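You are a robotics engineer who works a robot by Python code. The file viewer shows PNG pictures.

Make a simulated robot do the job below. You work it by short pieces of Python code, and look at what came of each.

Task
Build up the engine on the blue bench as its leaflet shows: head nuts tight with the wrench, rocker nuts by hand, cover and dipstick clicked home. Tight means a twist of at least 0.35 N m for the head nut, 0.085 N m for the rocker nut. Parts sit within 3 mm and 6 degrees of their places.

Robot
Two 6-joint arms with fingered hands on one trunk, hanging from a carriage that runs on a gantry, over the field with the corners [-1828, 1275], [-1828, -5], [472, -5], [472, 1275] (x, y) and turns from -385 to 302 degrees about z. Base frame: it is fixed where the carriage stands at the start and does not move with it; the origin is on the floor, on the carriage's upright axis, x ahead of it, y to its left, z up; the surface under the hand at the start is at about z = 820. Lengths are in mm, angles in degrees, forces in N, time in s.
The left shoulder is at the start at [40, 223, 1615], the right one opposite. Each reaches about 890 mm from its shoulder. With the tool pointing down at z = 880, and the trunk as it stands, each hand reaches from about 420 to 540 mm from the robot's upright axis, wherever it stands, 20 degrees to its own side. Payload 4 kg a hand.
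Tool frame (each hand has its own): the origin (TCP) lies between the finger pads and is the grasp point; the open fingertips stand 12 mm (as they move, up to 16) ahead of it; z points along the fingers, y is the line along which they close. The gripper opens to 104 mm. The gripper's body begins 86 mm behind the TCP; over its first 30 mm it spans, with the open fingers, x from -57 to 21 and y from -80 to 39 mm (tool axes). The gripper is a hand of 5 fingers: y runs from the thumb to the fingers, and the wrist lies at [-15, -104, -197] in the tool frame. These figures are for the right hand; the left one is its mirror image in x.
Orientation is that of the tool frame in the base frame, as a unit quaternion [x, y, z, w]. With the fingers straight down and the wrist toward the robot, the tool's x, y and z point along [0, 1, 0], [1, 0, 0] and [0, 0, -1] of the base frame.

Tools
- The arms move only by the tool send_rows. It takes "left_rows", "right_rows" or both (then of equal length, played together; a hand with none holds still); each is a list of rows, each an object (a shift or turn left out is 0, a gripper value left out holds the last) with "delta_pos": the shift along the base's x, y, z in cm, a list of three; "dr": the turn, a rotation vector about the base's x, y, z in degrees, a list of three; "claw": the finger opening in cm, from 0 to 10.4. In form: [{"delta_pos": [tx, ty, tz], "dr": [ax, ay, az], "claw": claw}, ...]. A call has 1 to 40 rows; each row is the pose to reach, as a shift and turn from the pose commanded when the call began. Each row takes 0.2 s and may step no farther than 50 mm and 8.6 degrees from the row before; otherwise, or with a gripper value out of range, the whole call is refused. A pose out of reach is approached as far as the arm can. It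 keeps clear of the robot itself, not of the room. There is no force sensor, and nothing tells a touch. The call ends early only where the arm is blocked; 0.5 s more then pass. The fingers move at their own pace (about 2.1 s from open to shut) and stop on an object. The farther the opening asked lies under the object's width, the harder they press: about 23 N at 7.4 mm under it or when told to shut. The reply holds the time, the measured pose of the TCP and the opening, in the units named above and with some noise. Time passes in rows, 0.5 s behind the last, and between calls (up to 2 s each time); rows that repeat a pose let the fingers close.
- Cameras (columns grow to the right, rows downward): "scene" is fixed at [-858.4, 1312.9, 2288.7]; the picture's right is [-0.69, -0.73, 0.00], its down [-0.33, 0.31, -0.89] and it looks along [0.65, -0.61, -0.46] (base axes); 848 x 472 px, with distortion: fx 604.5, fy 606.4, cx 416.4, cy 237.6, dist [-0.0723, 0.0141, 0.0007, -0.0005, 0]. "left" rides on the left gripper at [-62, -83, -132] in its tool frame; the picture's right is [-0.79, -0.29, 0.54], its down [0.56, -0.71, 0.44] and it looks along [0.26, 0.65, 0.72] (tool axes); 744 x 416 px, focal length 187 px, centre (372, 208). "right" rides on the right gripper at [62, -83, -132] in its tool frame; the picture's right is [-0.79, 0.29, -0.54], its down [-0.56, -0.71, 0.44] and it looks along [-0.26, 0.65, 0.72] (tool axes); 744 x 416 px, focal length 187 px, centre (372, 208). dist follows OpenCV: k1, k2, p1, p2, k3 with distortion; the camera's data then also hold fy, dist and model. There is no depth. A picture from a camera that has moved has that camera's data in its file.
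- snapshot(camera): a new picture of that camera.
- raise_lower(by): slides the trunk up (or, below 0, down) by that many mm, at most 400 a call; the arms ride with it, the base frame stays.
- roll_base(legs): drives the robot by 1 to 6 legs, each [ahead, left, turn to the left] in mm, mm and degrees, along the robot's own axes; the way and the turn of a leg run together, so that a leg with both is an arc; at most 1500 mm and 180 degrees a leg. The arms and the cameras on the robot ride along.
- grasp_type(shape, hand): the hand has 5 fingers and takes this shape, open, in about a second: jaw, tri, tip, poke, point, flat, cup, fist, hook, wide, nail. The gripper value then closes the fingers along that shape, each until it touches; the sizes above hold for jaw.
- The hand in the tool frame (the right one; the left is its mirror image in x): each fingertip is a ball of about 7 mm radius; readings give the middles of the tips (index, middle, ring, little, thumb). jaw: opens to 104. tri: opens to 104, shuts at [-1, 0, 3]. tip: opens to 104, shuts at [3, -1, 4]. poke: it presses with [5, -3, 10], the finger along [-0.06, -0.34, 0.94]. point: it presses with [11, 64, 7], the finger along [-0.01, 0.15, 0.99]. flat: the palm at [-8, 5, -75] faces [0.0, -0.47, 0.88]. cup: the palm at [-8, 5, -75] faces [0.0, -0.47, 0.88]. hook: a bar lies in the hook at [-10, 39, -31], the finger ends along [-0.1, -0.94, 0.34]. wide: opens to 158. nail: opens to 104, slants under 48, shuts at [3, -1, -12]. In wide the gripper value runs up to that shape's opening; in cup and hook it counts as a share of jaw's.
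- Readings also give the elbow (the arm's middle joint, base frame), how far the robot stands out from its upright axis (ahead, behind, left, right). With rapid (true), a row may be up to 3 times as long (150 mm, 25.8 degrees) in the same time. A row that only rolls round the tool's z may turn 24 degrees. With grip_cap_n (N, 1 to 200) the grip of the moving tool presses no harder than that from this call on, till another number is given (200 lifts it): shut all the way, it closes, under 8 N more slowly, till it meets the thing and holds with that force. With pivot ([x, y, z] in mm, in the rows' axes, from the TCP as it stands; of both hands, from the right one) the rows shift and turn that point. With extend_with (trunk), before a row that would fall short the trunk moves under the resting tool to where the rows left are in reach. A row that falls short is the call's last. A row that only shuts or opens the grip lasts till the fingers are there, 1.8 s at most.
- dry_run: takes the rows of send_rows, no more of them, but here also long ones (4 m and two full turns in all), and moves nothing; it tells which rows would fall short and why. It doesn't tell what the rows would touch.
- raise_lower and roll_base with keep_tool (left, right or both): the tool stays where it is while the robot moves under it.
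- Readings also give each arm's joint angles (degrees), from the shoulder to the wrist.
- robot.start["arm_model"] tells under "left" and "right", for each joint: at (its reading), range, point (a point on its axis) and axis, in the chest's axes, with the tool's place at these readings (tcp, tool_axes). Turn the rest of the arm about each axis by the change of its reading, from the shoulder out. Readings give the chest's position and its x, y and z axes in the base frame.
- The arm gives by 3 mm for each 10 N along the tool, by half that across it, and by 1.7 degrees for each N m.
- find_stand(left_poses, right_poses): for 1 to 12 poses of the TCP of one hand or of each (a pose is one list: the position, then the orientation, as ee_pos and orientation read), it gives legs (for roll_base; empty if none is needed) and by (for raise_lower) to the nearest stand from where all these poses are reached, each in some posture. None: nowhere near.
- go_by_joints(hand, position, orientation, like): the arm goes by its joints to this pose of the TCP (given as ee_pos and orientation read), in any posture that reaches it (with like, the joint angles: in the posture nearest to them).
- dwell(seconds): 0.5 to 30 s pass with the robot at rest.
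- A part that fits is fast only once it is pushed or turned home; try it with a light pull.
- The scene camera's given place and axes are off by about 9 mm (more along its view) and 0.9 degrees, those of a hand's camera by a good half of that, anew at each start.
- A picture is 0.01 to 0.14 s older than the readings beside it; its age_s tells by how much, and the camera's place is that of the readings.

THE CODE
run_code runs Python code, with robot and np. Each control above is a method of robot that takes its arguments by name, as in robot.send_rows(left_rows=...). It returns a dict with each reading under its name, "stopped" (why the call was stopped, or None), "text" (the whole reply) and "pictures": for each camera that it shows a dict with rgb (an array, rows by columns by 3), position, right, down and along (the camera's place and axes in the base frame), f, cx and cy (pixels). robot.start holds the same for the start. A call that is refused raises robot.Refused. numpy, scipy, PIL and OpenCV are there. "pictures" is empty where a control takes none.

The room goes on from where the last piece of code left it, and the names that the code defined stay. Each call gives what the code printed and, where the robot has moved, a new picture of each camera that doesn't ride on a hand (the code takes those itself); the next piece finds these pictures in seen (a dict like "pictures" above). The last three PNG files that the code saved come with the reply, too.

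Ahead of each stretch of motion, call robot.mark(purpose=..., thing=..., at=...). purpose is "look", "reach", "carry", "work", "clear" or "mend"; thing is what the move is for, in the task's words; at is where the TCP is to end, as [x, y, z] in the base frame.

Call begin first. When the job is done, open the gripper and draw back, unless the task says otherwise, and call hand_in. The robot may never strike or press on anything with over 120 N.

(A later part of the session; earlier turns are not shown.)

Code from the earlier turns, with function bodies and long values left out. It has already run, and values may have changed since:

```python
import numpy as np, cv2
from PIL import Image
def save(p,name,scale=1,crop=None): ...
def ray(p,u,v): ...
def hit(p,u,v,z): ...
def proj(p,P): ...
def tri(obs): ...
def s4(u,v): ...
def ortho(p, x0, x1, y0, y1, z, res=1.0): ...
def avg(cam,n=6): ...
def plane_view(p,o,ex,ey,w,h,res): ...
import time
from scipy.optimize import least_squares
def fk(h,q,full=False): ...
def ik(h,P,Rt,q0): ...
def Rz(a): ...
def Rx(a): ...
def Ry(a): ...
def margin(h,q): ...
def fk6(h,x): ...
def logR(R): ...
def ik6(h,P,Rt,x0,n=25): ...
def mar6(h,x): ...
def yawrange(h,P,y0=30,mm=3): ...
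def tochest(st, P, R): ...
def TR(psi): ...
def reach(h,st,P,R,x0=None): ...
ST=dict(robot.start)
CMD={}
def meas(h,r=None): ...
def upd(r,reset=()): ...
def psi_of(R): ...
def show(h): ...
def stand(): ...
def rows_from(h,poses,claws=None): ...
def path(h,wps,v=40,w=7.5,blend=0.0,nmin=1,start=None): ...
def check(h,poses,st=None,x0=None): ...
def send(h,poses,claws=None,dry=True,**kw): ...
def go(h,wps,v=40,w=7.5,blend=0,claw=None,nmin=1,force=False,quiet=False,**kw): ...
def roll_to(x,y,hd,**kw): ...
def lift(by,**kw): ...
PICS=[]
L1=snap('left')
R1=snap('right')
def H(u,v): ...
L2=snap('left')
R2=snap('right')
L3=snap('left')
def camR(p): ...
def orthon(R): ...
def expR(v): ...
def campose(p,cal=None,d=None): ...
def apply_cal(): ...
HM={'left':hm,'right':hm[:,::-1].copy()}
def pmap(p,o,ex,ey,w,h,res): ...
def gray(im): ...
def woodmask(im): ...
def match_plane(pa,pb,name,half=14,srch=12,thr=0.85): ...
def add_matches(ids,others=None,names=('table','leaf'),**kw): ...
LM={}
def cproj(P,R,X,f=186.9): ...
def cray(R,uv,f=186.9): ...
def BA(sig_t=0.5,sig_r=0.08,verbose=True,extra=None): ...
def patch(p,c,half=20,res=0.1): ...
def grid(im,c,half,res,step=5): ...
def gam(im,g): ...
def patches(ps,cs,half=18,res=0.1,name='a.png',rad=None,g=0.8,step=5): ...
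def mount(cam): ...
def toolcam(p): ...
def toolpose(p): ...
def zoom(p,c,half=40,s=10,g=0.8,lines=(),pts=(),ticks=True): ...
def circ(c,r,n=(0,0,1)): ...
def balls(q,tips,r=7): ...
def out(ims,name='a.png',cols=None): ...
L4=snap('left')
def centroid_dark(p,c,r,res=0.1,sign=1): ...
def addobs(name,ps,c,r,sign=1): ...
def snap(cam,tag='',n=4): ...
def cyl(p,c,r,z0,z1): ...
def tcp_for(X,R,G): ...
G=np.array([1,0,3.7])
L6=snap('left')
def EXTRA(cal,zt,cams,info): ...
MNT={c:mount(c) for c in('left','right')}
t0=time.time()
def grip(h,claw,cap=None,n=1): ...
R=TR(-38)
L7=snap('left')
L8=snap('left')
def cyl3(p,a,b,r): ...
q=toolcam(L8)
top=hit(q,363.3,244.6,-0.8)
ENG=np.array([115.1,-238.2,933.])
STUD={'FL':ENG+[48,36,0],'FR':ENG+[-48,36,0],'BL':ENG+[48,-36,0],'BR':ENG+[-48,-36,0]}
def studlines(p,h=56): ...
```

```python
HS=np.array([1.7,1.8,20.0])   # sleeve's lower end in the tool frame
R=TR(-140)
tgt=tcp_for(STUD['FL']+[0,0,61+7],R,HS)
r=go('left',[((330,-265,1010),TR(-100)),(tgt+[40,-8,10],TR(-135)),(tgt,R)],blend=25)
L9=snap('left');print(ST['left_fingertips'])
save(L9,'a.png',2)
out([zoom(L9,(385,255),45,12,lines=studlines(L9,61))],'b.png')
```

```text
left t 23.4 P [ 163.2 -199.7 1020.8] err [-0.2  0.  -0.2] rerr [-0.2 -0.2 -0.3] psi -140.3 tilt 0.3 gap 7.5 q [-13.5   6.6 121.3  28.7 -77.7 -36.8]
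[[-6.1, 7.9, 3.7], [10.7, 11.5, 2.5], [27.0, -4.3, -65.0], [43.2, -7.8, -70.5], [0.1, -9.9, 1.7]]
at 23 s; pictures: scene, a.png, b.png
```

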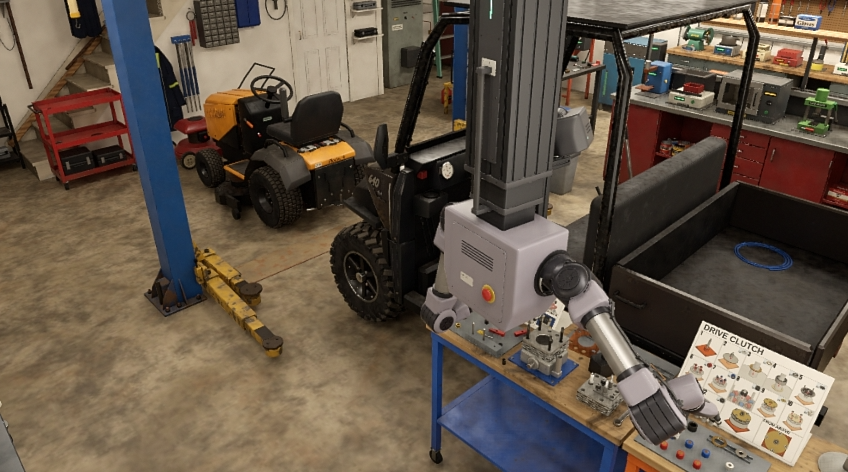

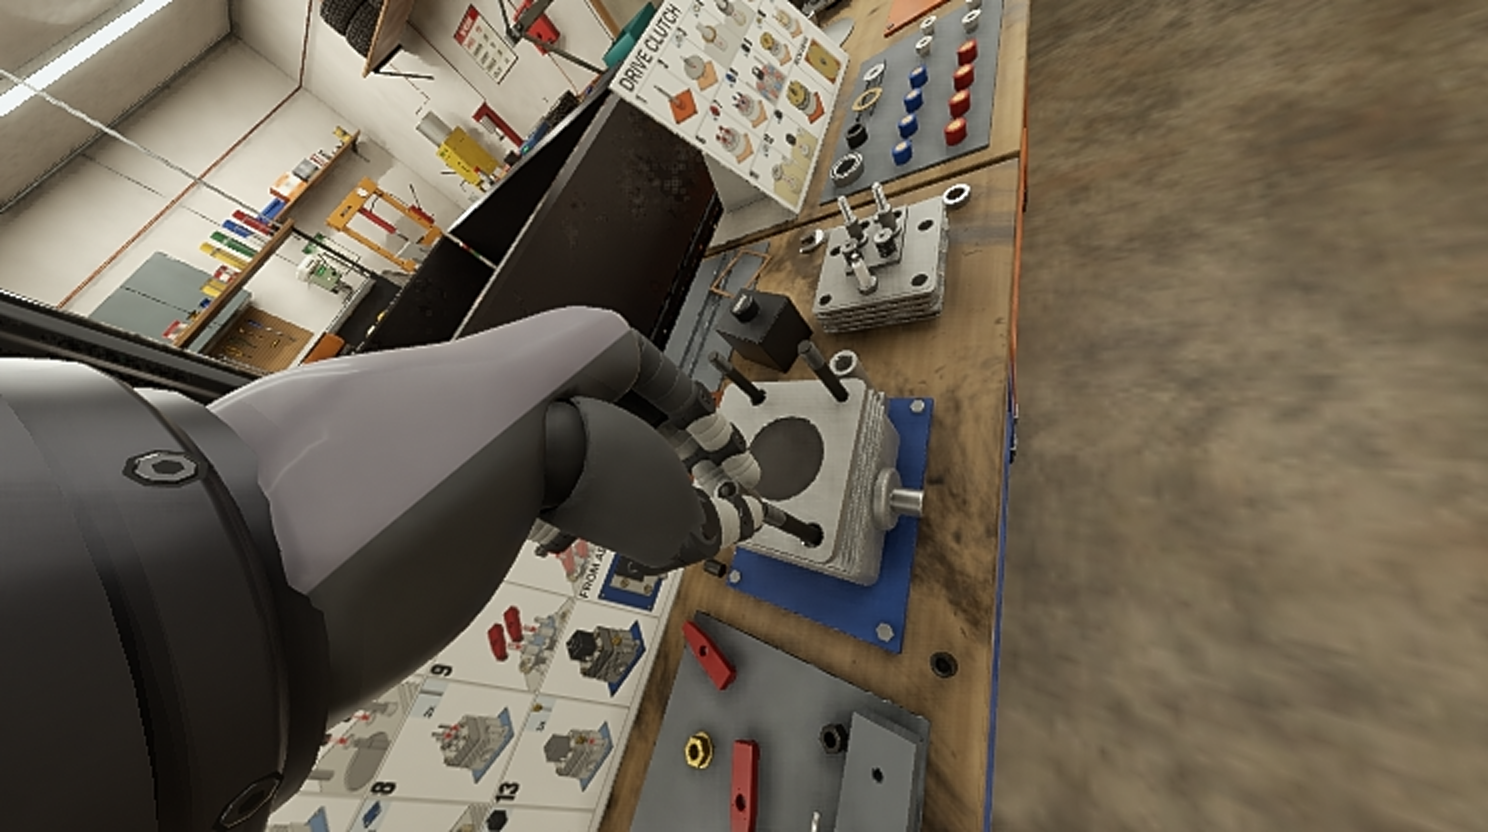

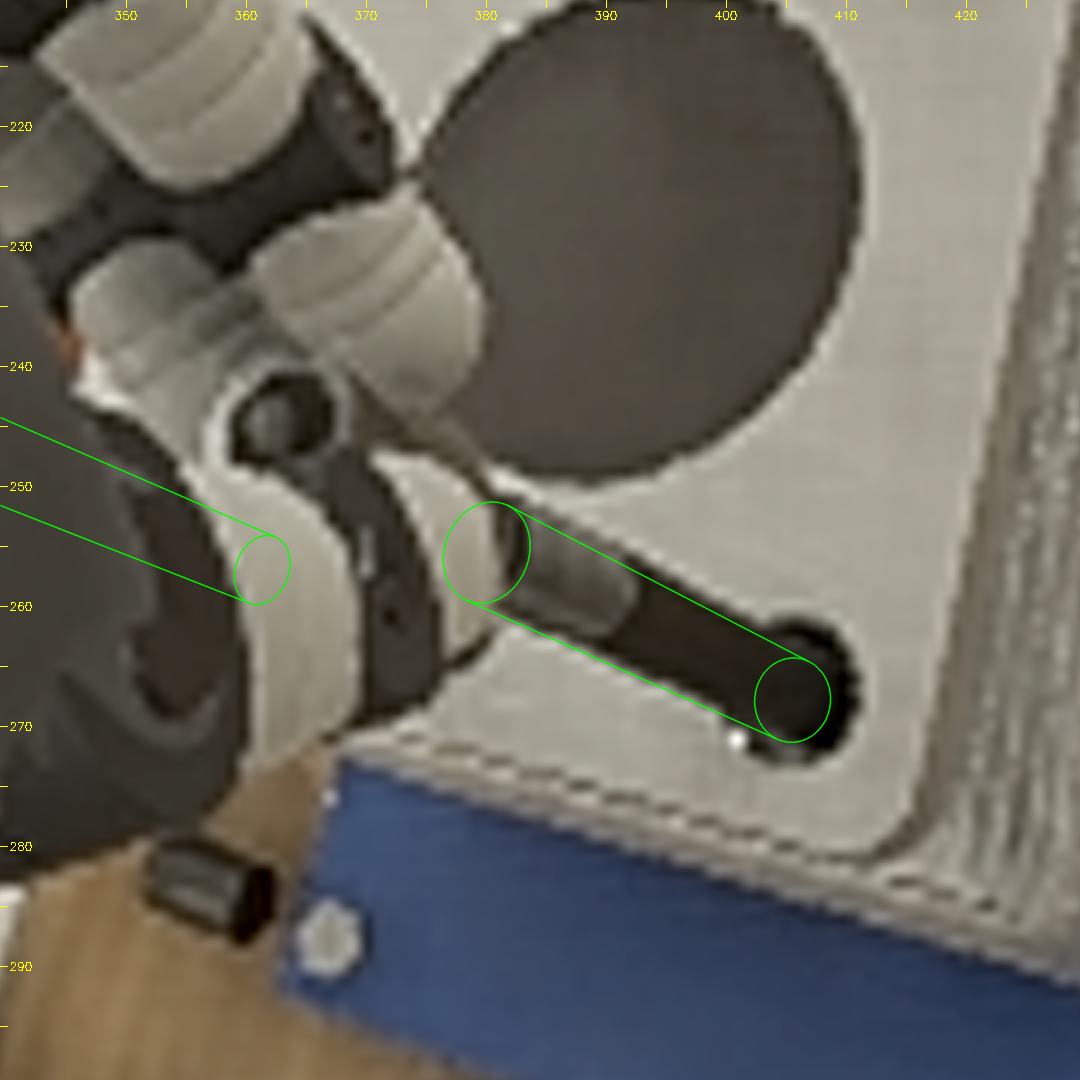

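```python
add_matches([L9['id']],[p['id'] for p in (L1,L2,L4,R1,R2)])
for n,rr in dict(nutC=5.1,rk1=4.3,rk2=4.3,hole=3.2,bore=32).items(): addobs(n,[L9],LM[n],rr)
addobs('cbFL',[L1,L2,L9],STUD['FL'],7.2)
addobs('cbBR',[L1,L2,L9],STUD['BR'],7.2)
BA(extra=EXTRA)
q=toolcam(L9)
top=hit(q,363.0,244.6,-0.8);print(top)
Pt,Rt=toolpose(L9);print(Pt,Rt.T@(LM['cbFL']+[0,0,61]-Pt))
out([zoom(q,(370,248),22,16,lines=cyl3(q,top,top+[0,0,21],6.5)+[circ(top,5.1)]),zoom(L9,(390,258),22,16,lines=cyl(L9,LM['cbFL'],4.5,933,994))],'a.png')
Image.fromarray(ortho(L9,0,230,-370,-130,933,0.2)).save('b.png')
```

```text
nutC 14 [ 342.7 -309.8  836.9] r 5.2 s 9.5
rk1 14 [ 347.9 -257.4  839.2] r 4.4 s 7.0
rk2 14 [ 274.5 -327.8  839.3] r 4.2 s 5.4
hole 14 [ 284.5 -166.9  846.7] r 3.0 s 7.8
bore 14 [ 113.9 -238.   932.9] r 31.7 s 6.7
cbFL 3 [ 162.7 -202.   933. ] r 7.5 s 7.0
cbFL 5 [ 162.9 -202.   933. ] r 7.4 s 7.2
cbFL 14 [ 162.3 -202.3  933. ] r 7.5 s 7.6
cbBR 3 [  66.6 -274.3  933. ] r 7.2 s 6.9
cbBR 5 [  66.9 -274.4  933. ] r 7.1 s 6.9
cbBR 14 [  65.9 -275.5  933. ] r 7.5 s 7.0
L [ 3.54 -1.1  -0.93 -0.24  0.11 -0.05] [0.48 0.45 0.53 0.06 0.05 0.06]
R [ 1.67 -0.99 -6.06 -0.48  0.52 -0.12] [0.8  0.75 0.78 0.09 0.09 0.07]
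zt 819.8029020030243 0.5784309778960636 leaf [-398.42   -0.01   -0.58]
1 [ 0.03  0.43  0.7  -0.04  0.03 -0.03]
3 [ 0.98  0.03 -0.01  0.07 -0.01  0.03]
4 [ 0.11  0.23 -0.25 -0.01  0.05 -0.07]
5 [ 0.02  0.26  0.13  0.04  0.01 -0.02]
6 [ 0.03  0.42  0.37 -0.03 -0.05  0.08]
7 [-0.67 -0.02 -0.15 -0.01 -0.04  0.03]
8 [ 0.22 -0.47  0.09  0.    0.05 -0.04]
11 [ 0.17  0.05 -0.89 -0.01 -0.03  0.05]
14 [ 1.22  0.46  0.07  0.02 -0.05  0.  ]
{(1, 3, 'table'): 0.43, (1, 3, 'leaf'): 0.05, (1, 5, 'leaf'): 0.05, (1, 7, 'leaf'): 0.08, (3, 4, 'table'): 0.13, (3, 5, 'table'): 0.16, (3, 5, 'leaf'): 0.03, (3, 6, 'table'): 0.09, (3, 7, 'leaf'): 0.07, (4, 6, 'table'): 0.1, (5, 7, 'leaf'): 0.05, (8, 1, 'leaf'): 0.05, (8, 3, 'table'): 0.2, (8, 3, 'leaf'): 0.05, (8, 5, 'leaf'): 0.04, (8, 7, 'leaf'): 0.06, (11, 7, 'leaf'): 0.06, (11, 8, 'leaf'): 0.06, (14, 3, 'table'): 0.1, (14, 3, 'leaf'): 0.06, (14, 5, 'table'): 0.09, (14, 5, 'leaf'): 0.03, (14, 8, 'leaf'): 0.04, (14, 4, 'table'): 0.15}
nutA [ 489.13 -180.95  837.42] [0.08 0.19 0.33 0.18 0.22]
nutB [ 513.57 -242.38  837.41] [0.16 0.09 0.11]
nutC [ 344.28 -309.5   837.03] [0.09 0.11 0.19 0.2  0.09 0.05 0.05]
nutD [ 586.15 -197.55  837.56] [0.16 0.11 0.2  0.19 0.25]
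blk1 [ 422.86 -280.6   841.25] [0.13 0.58 0.1  0.06 0.16]
rk1 [ 349.48 -257.37  839.31] [0.15 0.13 0.05 0.13 0.04 0.04 0.19]
rk2 [ 276.   -327.41  839.47] [0.27 0.08 0.03 0.19 0.16 0.29 0.06]
hole [ 285.85 -166.73  847.29] [0.3  0.06 0.1  0.28]
bore [ 115.27 -237.99  932.83] [0.09 0.3  0.15]
tapR [  98.48 -295.4   933.18] [0.1  0.09]
slv2 [ 551.32 -273.83  847.74] [0.1  0.05]
slv1 [ 428.11 -310.22  845.62] [0.09 0.08]
cbFL [ 163.78 -201.5   934.18] [0.16 0.16 0.06]
cbBR [  68.02 -273.74  934.2 ] [0.23 0.26 0.19]
[ 2.7  3.  -0.8]
[ 162.4 -200.2 1020.8] [ 1.7 -0.2 25.7]
at 23 s; pictures: a.png, b.png
```

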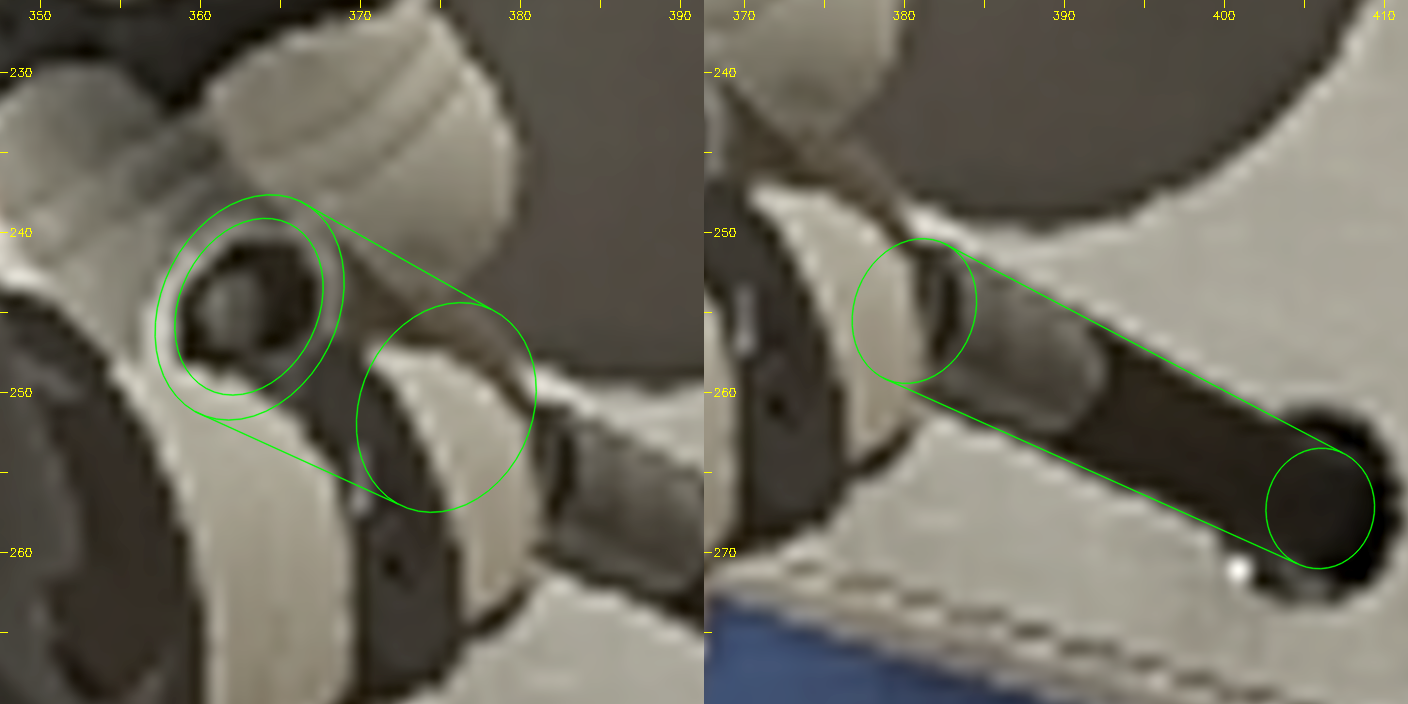

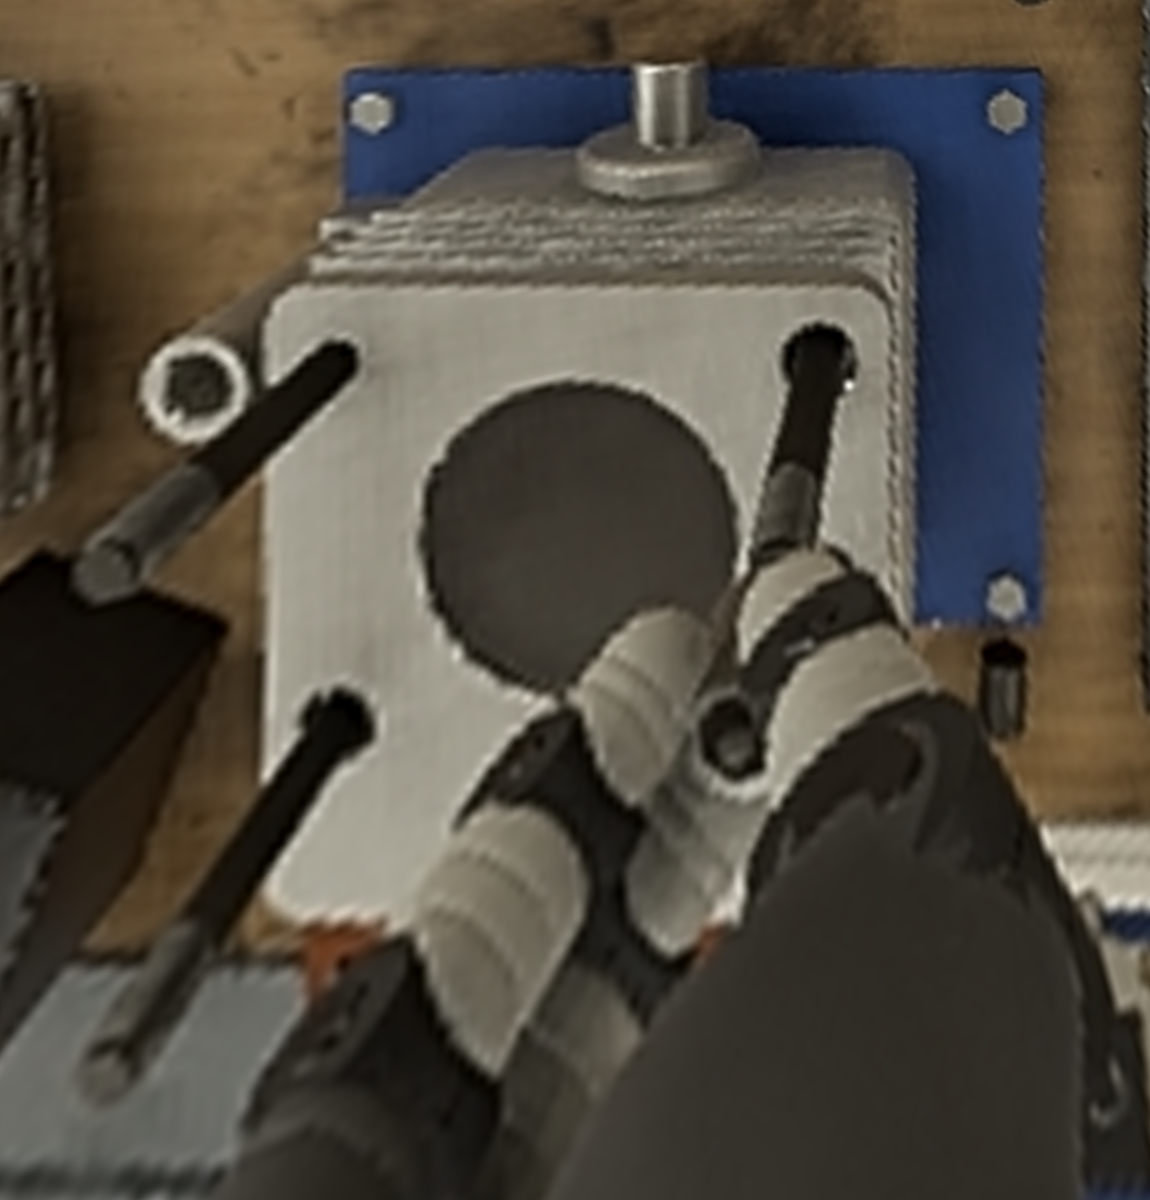

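```python
def edgefit(p,model,x0,sig,rng=2.0,iters=6,blur=0.0,verbose=True):
    """model(x)-> list of (points Nx3, sign); sign +1: brighter on the curve's left-hand normal, 0: either. Fits x with priors sig."""
    g=p['rgb'].astype(np.float32);x=np.array(x0,float);sig=np.array(sig,float)
    for it in range(iters):
        cur=model(x);UV=[];N=[];SG=[]
        for P,sg in cur:
            uv=proj(p,P);t=np.gradient(uv,axis=0);t/=np.linalg.norm(t,axis=1)[:,None]+1e-9
            UV.append(uv);N.append(np.stack([t[:,1],-t[:,0]],1));SG+= [sg]*len(uv)
        UV=np.vstack(UV);N=np.vstack(N);SG=np.array(SG)
        rr=rng*(1 if it<2 else 0.6);s=np.arange(-rr-0.5,rr+0.51,0.1)
        Q=(UV[:,None]+s[None,:,None]*N[:,None]).astype(np.float32)
        prof=cv2.remap(g,Q[...,0],Q[...,1],cv2.INTER_CUBIC)
        d=prof[:,10:]-prof[:,:-10];ss=s[5:-5]
        mag=np.where(SG[:,None]==0,np.linalg.norm(d,axis=2),SG[:,None]*d.sum(2)/1.73)
        k=mag.argmax(1);m=mag.max(1);ok=(k>0)&(k<len(ss)-1)&(m>6)
        T=UV+ss[k][:,None]*N;wt=np.minimum(m,40)/40*ok
        def f(y):
            uv=np.vstack([proj(p,P) for P,_ in model(y)])
            e=((uv-T)*N).sum(1)/0.35*np.sqrt(wt)
            e=np.sign(e)*np.sqrt(np.log1p(e*e))
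            return np.r_[e,(y-x0)/sig]
        sol=least_squares(f,x,x_scale=sig);x=sol.x
    e=((np.vstack([proj(p,P) for P,_ in model(x)])-T)*N).sum(1)
    if verbose:
        with np.printoptions(precision=2): print('fit',x,'sd',np.sqrt(np.diag(np.linalg.inv(sol.jac.T@sol.jac))),'n',ok.sum(),'/',len(ok),'med',np.median(np.abs(e[ok])).round(2))
    return x
def arc(c,r,a0,a1,n=12):
    t=np.radians(np.linspace(a0,a1,n));return np.array(c)+r*np.stack([np.cos(t),np.sin(t),0*t],1)
def seg(a,b,n=8): return np.linspace(np.array(a,float),np.array(b,float),n)
def sleeve_model(x,ri=5.0,ro=6.5,L=21.5):
    t=np.array([x[0],x[1],x[2]]);b=t+[x[3],x[4],L];s=np.array([-0.8,0.6,0])*ro
    return [(arc(t,ri,-10,170,14),0),(seg(t+s+(b-t)*0.55,b+s,5),0),(arc(b,ro,143,200,6),0)]
for p in (L7,L8,L9):
    q=toolcam(p);x=edgefit(q,sleeve_model,[2.2,2,-0.6,0,0],[2,2,0.05,1,1],rng=1.5)
    p['fit']=x
out([zoom(toolcam(p),(370,248),16,16,lines=[c for c,_ in sleeve_model(p['fit'])]) for p in (L7,L8,L9)],'a.png')
```

```text
fit [ 2.8   1.71 -0.6   0.5   0.81] sd [0.18 0.17 0.05 0.32 0.55] n 23 / 25 med 0.19
fit [ 3.33  2.54 -0.6   0.34  0.49] sd [0.17 0.18 0.05 0.24 0.4 ] n 24 / 25 med 0.15
fit [ 3.29  2.25 -0.6   0.19  1.03] sd [0.16 0.17 0.05 0.26 0.46] n 23 / 25 med 0.15
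at 23 s; pictures: a.png
```

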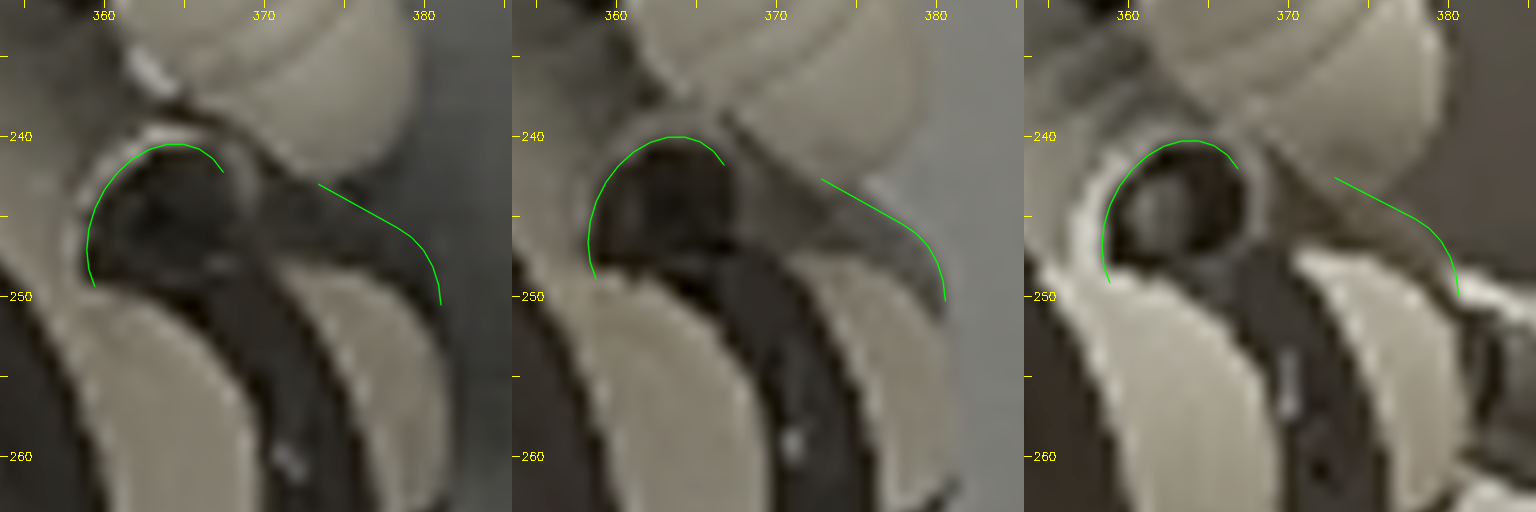

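```python
P,R=CMD['left']
P1=P+R@np.array([-1.4,-2.6,0])
r=go('left',[(P1+[0,0,-2],R),(P1+[0,0,-14],R)],v=4)
L10=snap('left');print(ST['left_fingertips'])
x=edgefit(toolcam(L10),sleeve_model,[3.2,2.2,-0.6,0,0],[2,2,0.05,1,1],rng=1.5)
out([zoom(p,(378,252),24,15) for p in (L9,L10)],'a.png')
```

```text
left t 25.0 P [ 163.7 -197.6 1007.4] err [-0.8 -0.6  0.4] rerr [-0.  -0.1 -0.2] psi -140.2 tilt 0.1 gap 7.6 q [-14.2   6.6 119.4  29.  -75.3 -37.9]
[[-5.1, 8.2, 2.8], [10.7, 11.5, 2.5], [27.0, -3.5, -65.7], [43.1, -7.3, -70.9], [0.1, -9.9, 1.7]]
fit [ 5.31  3.33 -0.6   0.19 -0.45] sd [0.16 0.16 0.05 0.34 0.59] n 17 / 25 med 0.09
at 25 s; pictures: scene, a.png
```

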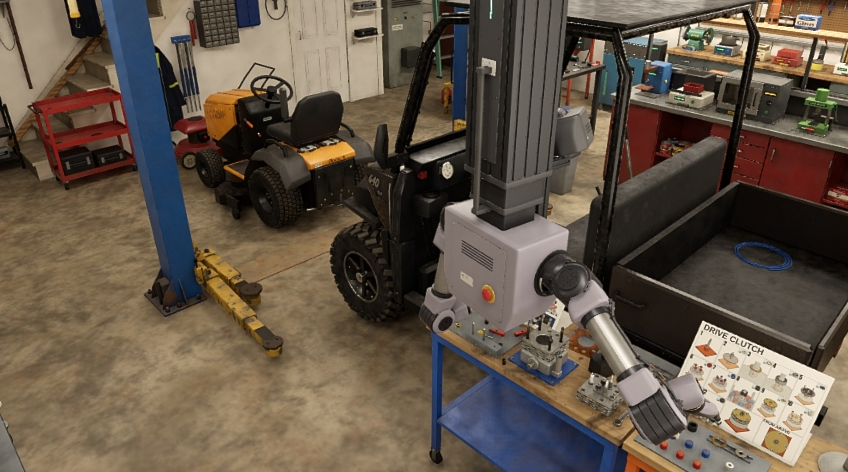

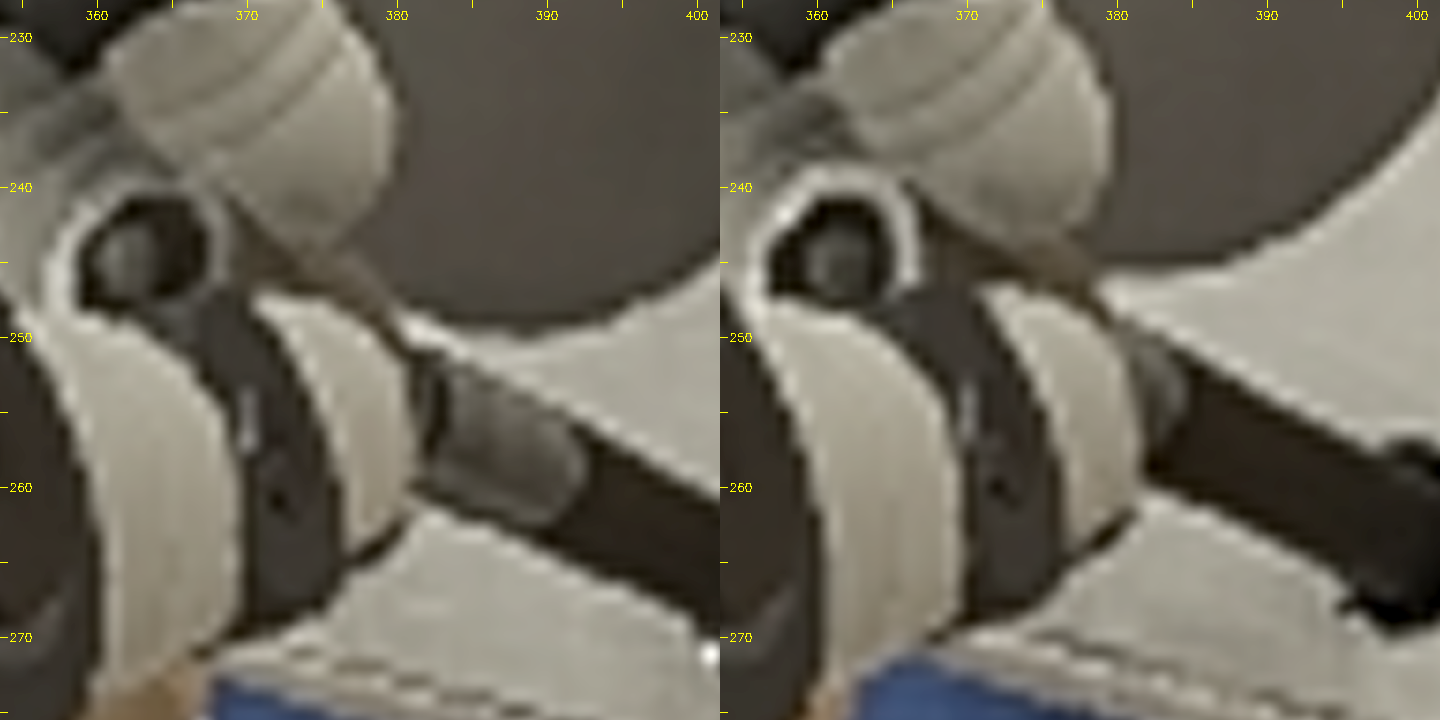

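```python
hm=np.full((416,744),255,np.uint8)
cv2.fillPoly(hm,[np.array([(0,172),(110,190),(290,148),(322,152),(358,186),(378,214),(384,236),(386,262),(368,280),(335,300),(270,275),(165,372),(140,416),(0,416)])],0)
HMC={'left':hm,'right':hm[:,::-1].copy()}
def visible(p,P,mask=None):
    uv=proj(p,P);m=HMC[p['cam']] if mask is None else mask
    ok=(uv[:,0]>3)&(uv[:,0]<740)&(uv[:,1]>3)&(uv[:,1]<412)&((P-p['position'])@p['along']>10)
    ok[ok]=m[uv[ok,1].astype(int),uv[ok,0].astype(int)]>0
    return ok
def viscurves(p,curves,mask=None):
    res=[]
    for P,sg in curves:
        ok=visible(p,P,mask);idx=np.where(ok)[0]
        for run in np.split(idx,np.where(np.diff(idx)>1)[0]+1):
            if len(run)>=3: res.append((P[run],sg))
    return res
def studsil(p,c,r,z0,z1,n=10):
    L=cyl(p,c,r,z0,z1);return [(seg(l[0],l[1],n),0) for l in L[2:]]
def locate(p,curves,sig=1.0,rng=2.0,mask=None,apply=True,sr=0.1):
    """shift the picture's camera so that the known curves fit; returns the tool pose"""
    cs=viscurves(p,curves,mask);C=p['position'].copy()
    def model(x):
        Rm=expR(x[3:]);return [((P-C-x[:3])@Rm+C,sg) for P,sg in cs]
    x=edgefit(p,model,np.zeros(6),[sig]*3+[sr]*3,rng=rng)
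    if apply:
        p['d']=np.r_[p['d'][:3]+x[:3],np.degrees(logR(expR(x[3:])@expR(p['d'][3:])))]
        P,R=campose(p);p['position']=P;p['right'],p['down'],p['along']=R.T
    Pt,Rt=toolpose(p);print('tool by camera',Pt,'minus reading',Pt-p['meas'][0],'minus cmd',Pt-p['cmd'][0])
    return Pt,Rt
def deck_curves(p,E=None,ang=0,studs=True):
    E=ENG if E is None else E;Rm=Rz(ang);W=lambda P: E+np.array(P)@Rm.T
    cs=[(W(arc([0,0,0],31.9,0,360,60)),0),(W(seg([-52,50,0],[52,50,0],20)),0),(W(seg([62,40,0],[62,-66,0],20)),0),(W(seg([-62,40,0],[-62,-66,0],20)),0),(W(seg([-52,-76,0],[52,-76,0],20)),0)]
    cs+=[(W(arc([sx*17,-57.5,0],7.1,0,360,16)),0) for sx in(1,-1)]
    if studs:
        for sx in(1,-1):
            for sy in(1,-1): cs+=studsil(p,W([sx*48,sy*36,0]),4.5,E[2]+14,E[2]+40)
    return cs
for p in (L1,L2,L9):
    def model(x): return [(P+[x[0],x[1],x[2]]+np.radians(x[3])*np.cross([0,0,1],P-ENG),s) for P,s in cs0]
    cs0=viscurves(p,deck_curves(p));x=edgefit(p,model,np.zeros(4),[2,2,1,1])
out([zoom(L9,(392,232),70,10,lines=[c for c,_ in model(x)])],'a.png')
```

```text
fit [1.02 0.76 1.14 0.05] sd [0.23 0.17 0.32 0.08] n 243 / 252 med 0.2
fit [ 0.98  0.5   0.86 -0.02] sd [0.2  0.15 0.2  0.06] n 239 / 252 med 0.29
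fit [0.95 1.06 1.3  0.19] sd [0.12 0.19 0.36 0.1 ] n 138 / 146 med 0.18
at 25 s; pictures: a.png
```

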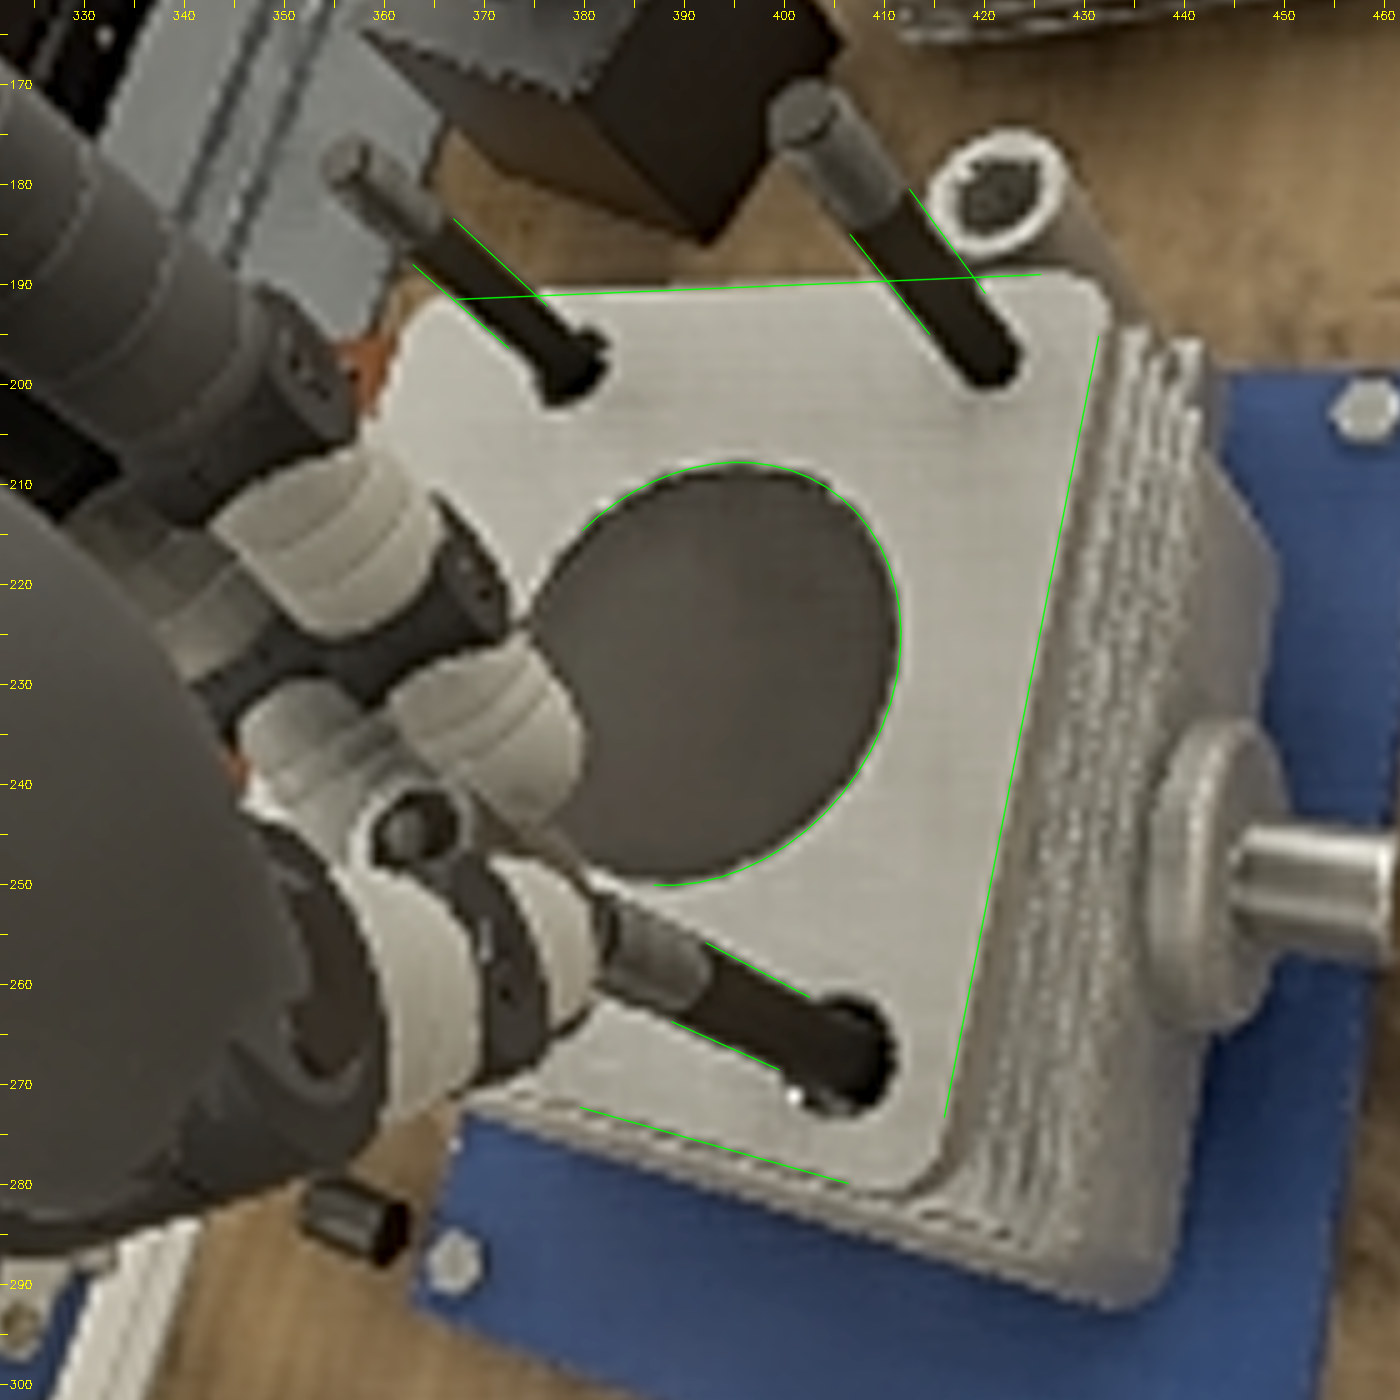

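```python
ENG=np.array([116.1,-237.4,934.0])
STUD={'FL':ENG+[48,36,0],'FR':ENG+[-48,36,0],'BL':ENG+[48,-36,0],'BR':ENG+[-48,-36,0]}
def zat(p,u,v,xy):
    o,d=ray(p,u,v);t=((np.array(xy[:2])-o[:2])@d[:2])/(d[:2]@d[:2]);return o+t*d
print(zat(L9,401.8,172.8,STUD['FR']),zat(L9,357,178.3,STUD['BR']))
for p in (L9,L10):
    Pt,Rt=locate(p,deck_curves(p));print('stud in tool',Rt.T@(STUD['FL']+[0,0,61]-Pt))
```

```text
[  68.1 -201.4  996.1] [  67.8 -273.2  993.7]
fit [ 0.04 -0.29 -0.15 -0.02 -0.08 -0.11] sd [0.33 0.38 0.44 0.09 0.08 0.07] n 139 / 146 med 0.19
tool by camera [ 162.4 -200.5 1020.7] minus reading [-0.8 -0.8 -0.1] minus cmd [-1.  -0.8 -0.3]
stud in tool [ 1.6 -0.7 25.7]
fit [ 0.32  0.66  1.13 -0.03 -0.05 -0.1 ] sd [0.33 0.37 0.45 0.09 0.09 0.07] n 125 / 133 med 0.2
tool by camera [ 163.7 -198.4 1006.9] minus reading [ 0.  -0.8 -0.5] minus cmd [-0.8 -1.4 -0.1]
stud in tool [ 2.5  1.7 12. ]
at 25 s; pictures: none, as the robot has not moved
```

```python
P,R=CMD['left']
P1=P+R@np.array([-0.5,0,0])
r=go('left',[(np.r_[P1[:2],947.5],R)],v=9)
L11=snap('left');print(ST['left_fingertips'])
Pt,Rt=locate(L11,deck_curves(L11));print('stud in tool',Rt.T@(STUD['FL']-Pt))
out([zoom(L11,(372,248),24,15),zoom(L11,(372,248),120,3)],'a.png')
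```

```text
left t 26.9 P [ 163.4 -197.8  949.3] err [-0.8 -1.2  1.8] rerr [-0.2 -0.1 -0.3] psi -140.3 tilt 0.2 gap 8.3 q [-14.    5.4 109.   29.8 -66.6 -43.8]
[[-6.4, 7.2, 3.2], [10.7, 11.5, 2.5], [27.0, -3.5, -65.7], [43.1, -7.3, -70.9], [0.1, -9.9, 1.7]]
fit [ 0.69 -0.53 -2.03  0.05 -0.09  0.01] sd [0.43 0.35 0.53 0.09 0.08 0.08] n 81 / 89 med 0.13
tool by camera [ 162.6 -198.9  947.5] minus reading [-0.8 -1.1 -1.8] minus cmd [-1.6 -2.3  0. ]
stud in tool [ 2.8  0.4 13.5]
at 27 s; pictures: scene, a.png
```

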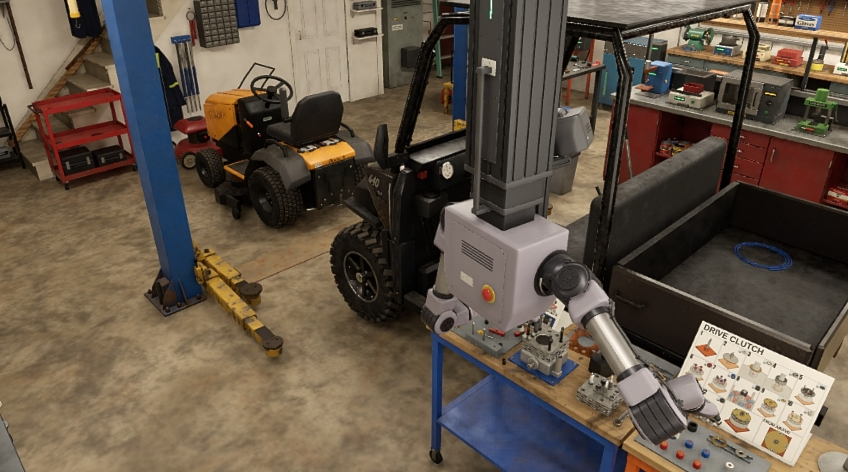

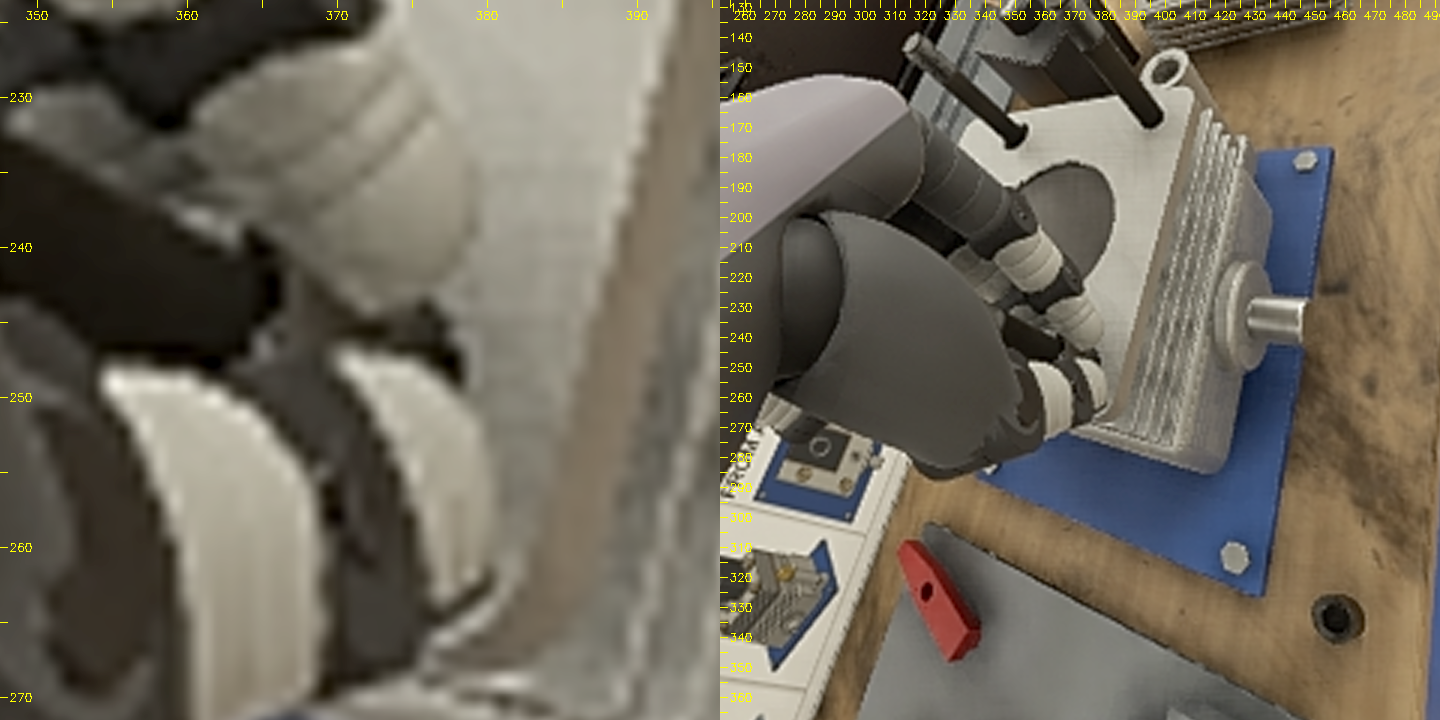

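```python
P,R=CMD['left']
robot.mark(purpose='clear',thing='dowel sleeve',at=[164,-197,1020])
r=grip('left',27)
L12=snap('left')
r=go('left',[(np.r_[P[:2],1022],R)],v=30)
L13=snap('left')
Pt,Rt=locate(L12,deck_curves(L12));Pt,Rt=locate(L13,deck_curves(L13))
out([zoom(p,proj(p,STUD['FL']+[0,0,6])[0],20,18,lines=cyl(p,STUD['FL'],6.5,934,946)) for p in (L12,L13)],'a.png')
```

```text
gap 27.5 tips [[-6.3, 20.6, 2.8], [8.9, 20.6, 3.6], [0.4, -21.6, 2.9]] t 28.5
left t 29.7 P [ 164.  -197.3 1023. ] err [-0.2 -0.7  1. ] rerr [-0.2 -0.2 -0.2] psi -140.2 tilt 0.3 gap 27.0 q [-14.2   6.9 122.   28.8 -77.6 -36.5]
fit [-0.96 -0.68 -1.86  0.05 -0.07 -0.07] sd [0.43 0.34 0.51 0.09 0.08 0.08] n 93 / 100 med 0.2
tool by camera [ 163.4 -198.   946.5] minus reading [-1.  -1.7 -1.6] minus cmd [-0.7 -1.4 -1. ]
fit [ 0.87  0.07 -0.85  0.04 -0.09 -0.06] sd [0.34 0.38 0.46 0.09 0.08 0.07] n 138 / 144 med 0.19
tool by camera [ 163.8 -196.7 1022.2] minus reading [-0.2  0.6 -0.8] minus cmd [-0.3 -0.1  0.2]
at 30 s; pictures: scene, a.png
```

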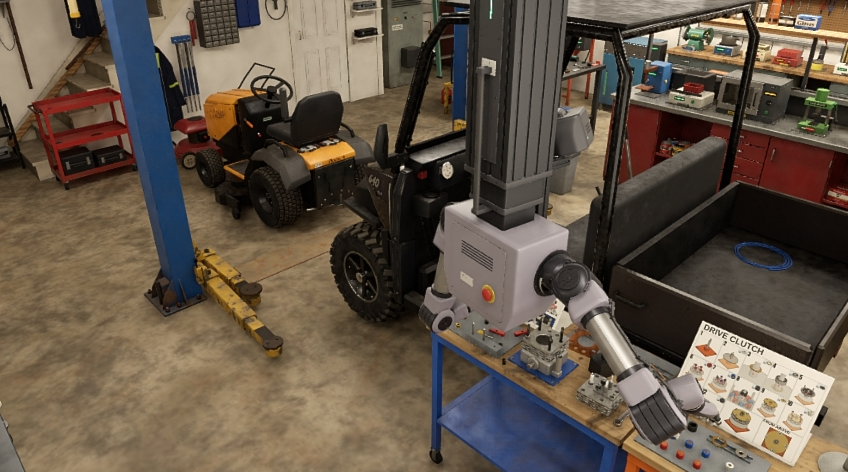

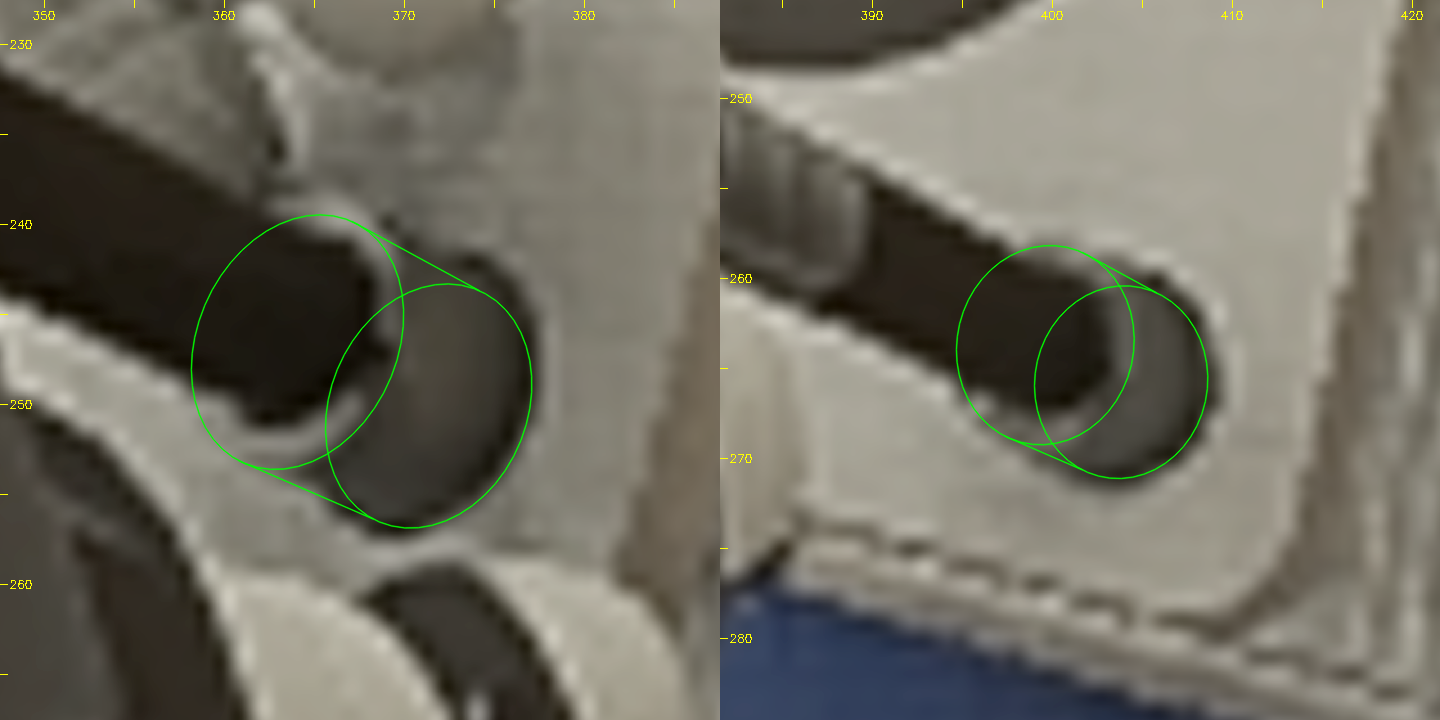

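```python
def locate_lm(p,names,sig=0.7,sr=0.1):
    """shift the picture's camera to fit round-hole landmarks"""
    RAD=dict(nutA=5.1,nutB=5.1,nutC=5.1,nutD=5.1,rk1=4.3,rk2=4.3,hole=3.2,blk1=4.2)
    cs=[(arc(LM[n],RAD[n],0,360,20),0) for n in names]
    return locate(p,cs,sig=sig,sr=sr,mask=HM[p['cam']])
R=TR(-70)
c2=centroid_dark(L3,(553,-273,845.6),4.9)[0];print(c2)
robot.mark(purpose='reach',thing='second dowel sleeve',at=[553,-273,845])
tg=tcp_for(np.r_[c2[:2],864],R,G)
r=go('left',[((300,-215,1022),TR(-115)),(tg+[0,0,50],R),(tg,R)],blend=30)
L14=snap('left')
Pt,Rt=locate_lm(L14,['nutC','rk1','rk2','blk1','nutA'])
c,rr,sc=centroid_dark(L14,c2,4.9);print(c,rr,sc)
save(L14,'a.png',2)
out([zoom(L14,proj(L14,c)[0],30,12,lines=cyl(L14,c,6.5,823.6,845.6))],'b.png')
```

```text
[ 552.7 -274.2  845.6]
left t 32.7 P [ 551.4 -275.2  868.2] err [-0.4 -0.7  0.5] rerr [ 0.  -0.2 -0.2] psi -70.2 tilt 0.2 gap 27.0 q [  0.8  33.   53.3  28.6 -24.2  14.5]
fit [-0.01 -0.08 -0.63  0.03 -0.05 -0.01] sd [0.22 0.27 0.14 0.09 0.07 0.03] n 56 / 60 med 0.21
tool by camera [ 551.9 -275.5  867.7] minus reading [ 0.5 -0.3 -0.5] minus cmd [ 0.1 -1.   0. ]
[ 553.3 -273.9  845.6] 4.525463024065665 4.544135093688965
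at 33 s; pictures: scene, a.png, b.png
```

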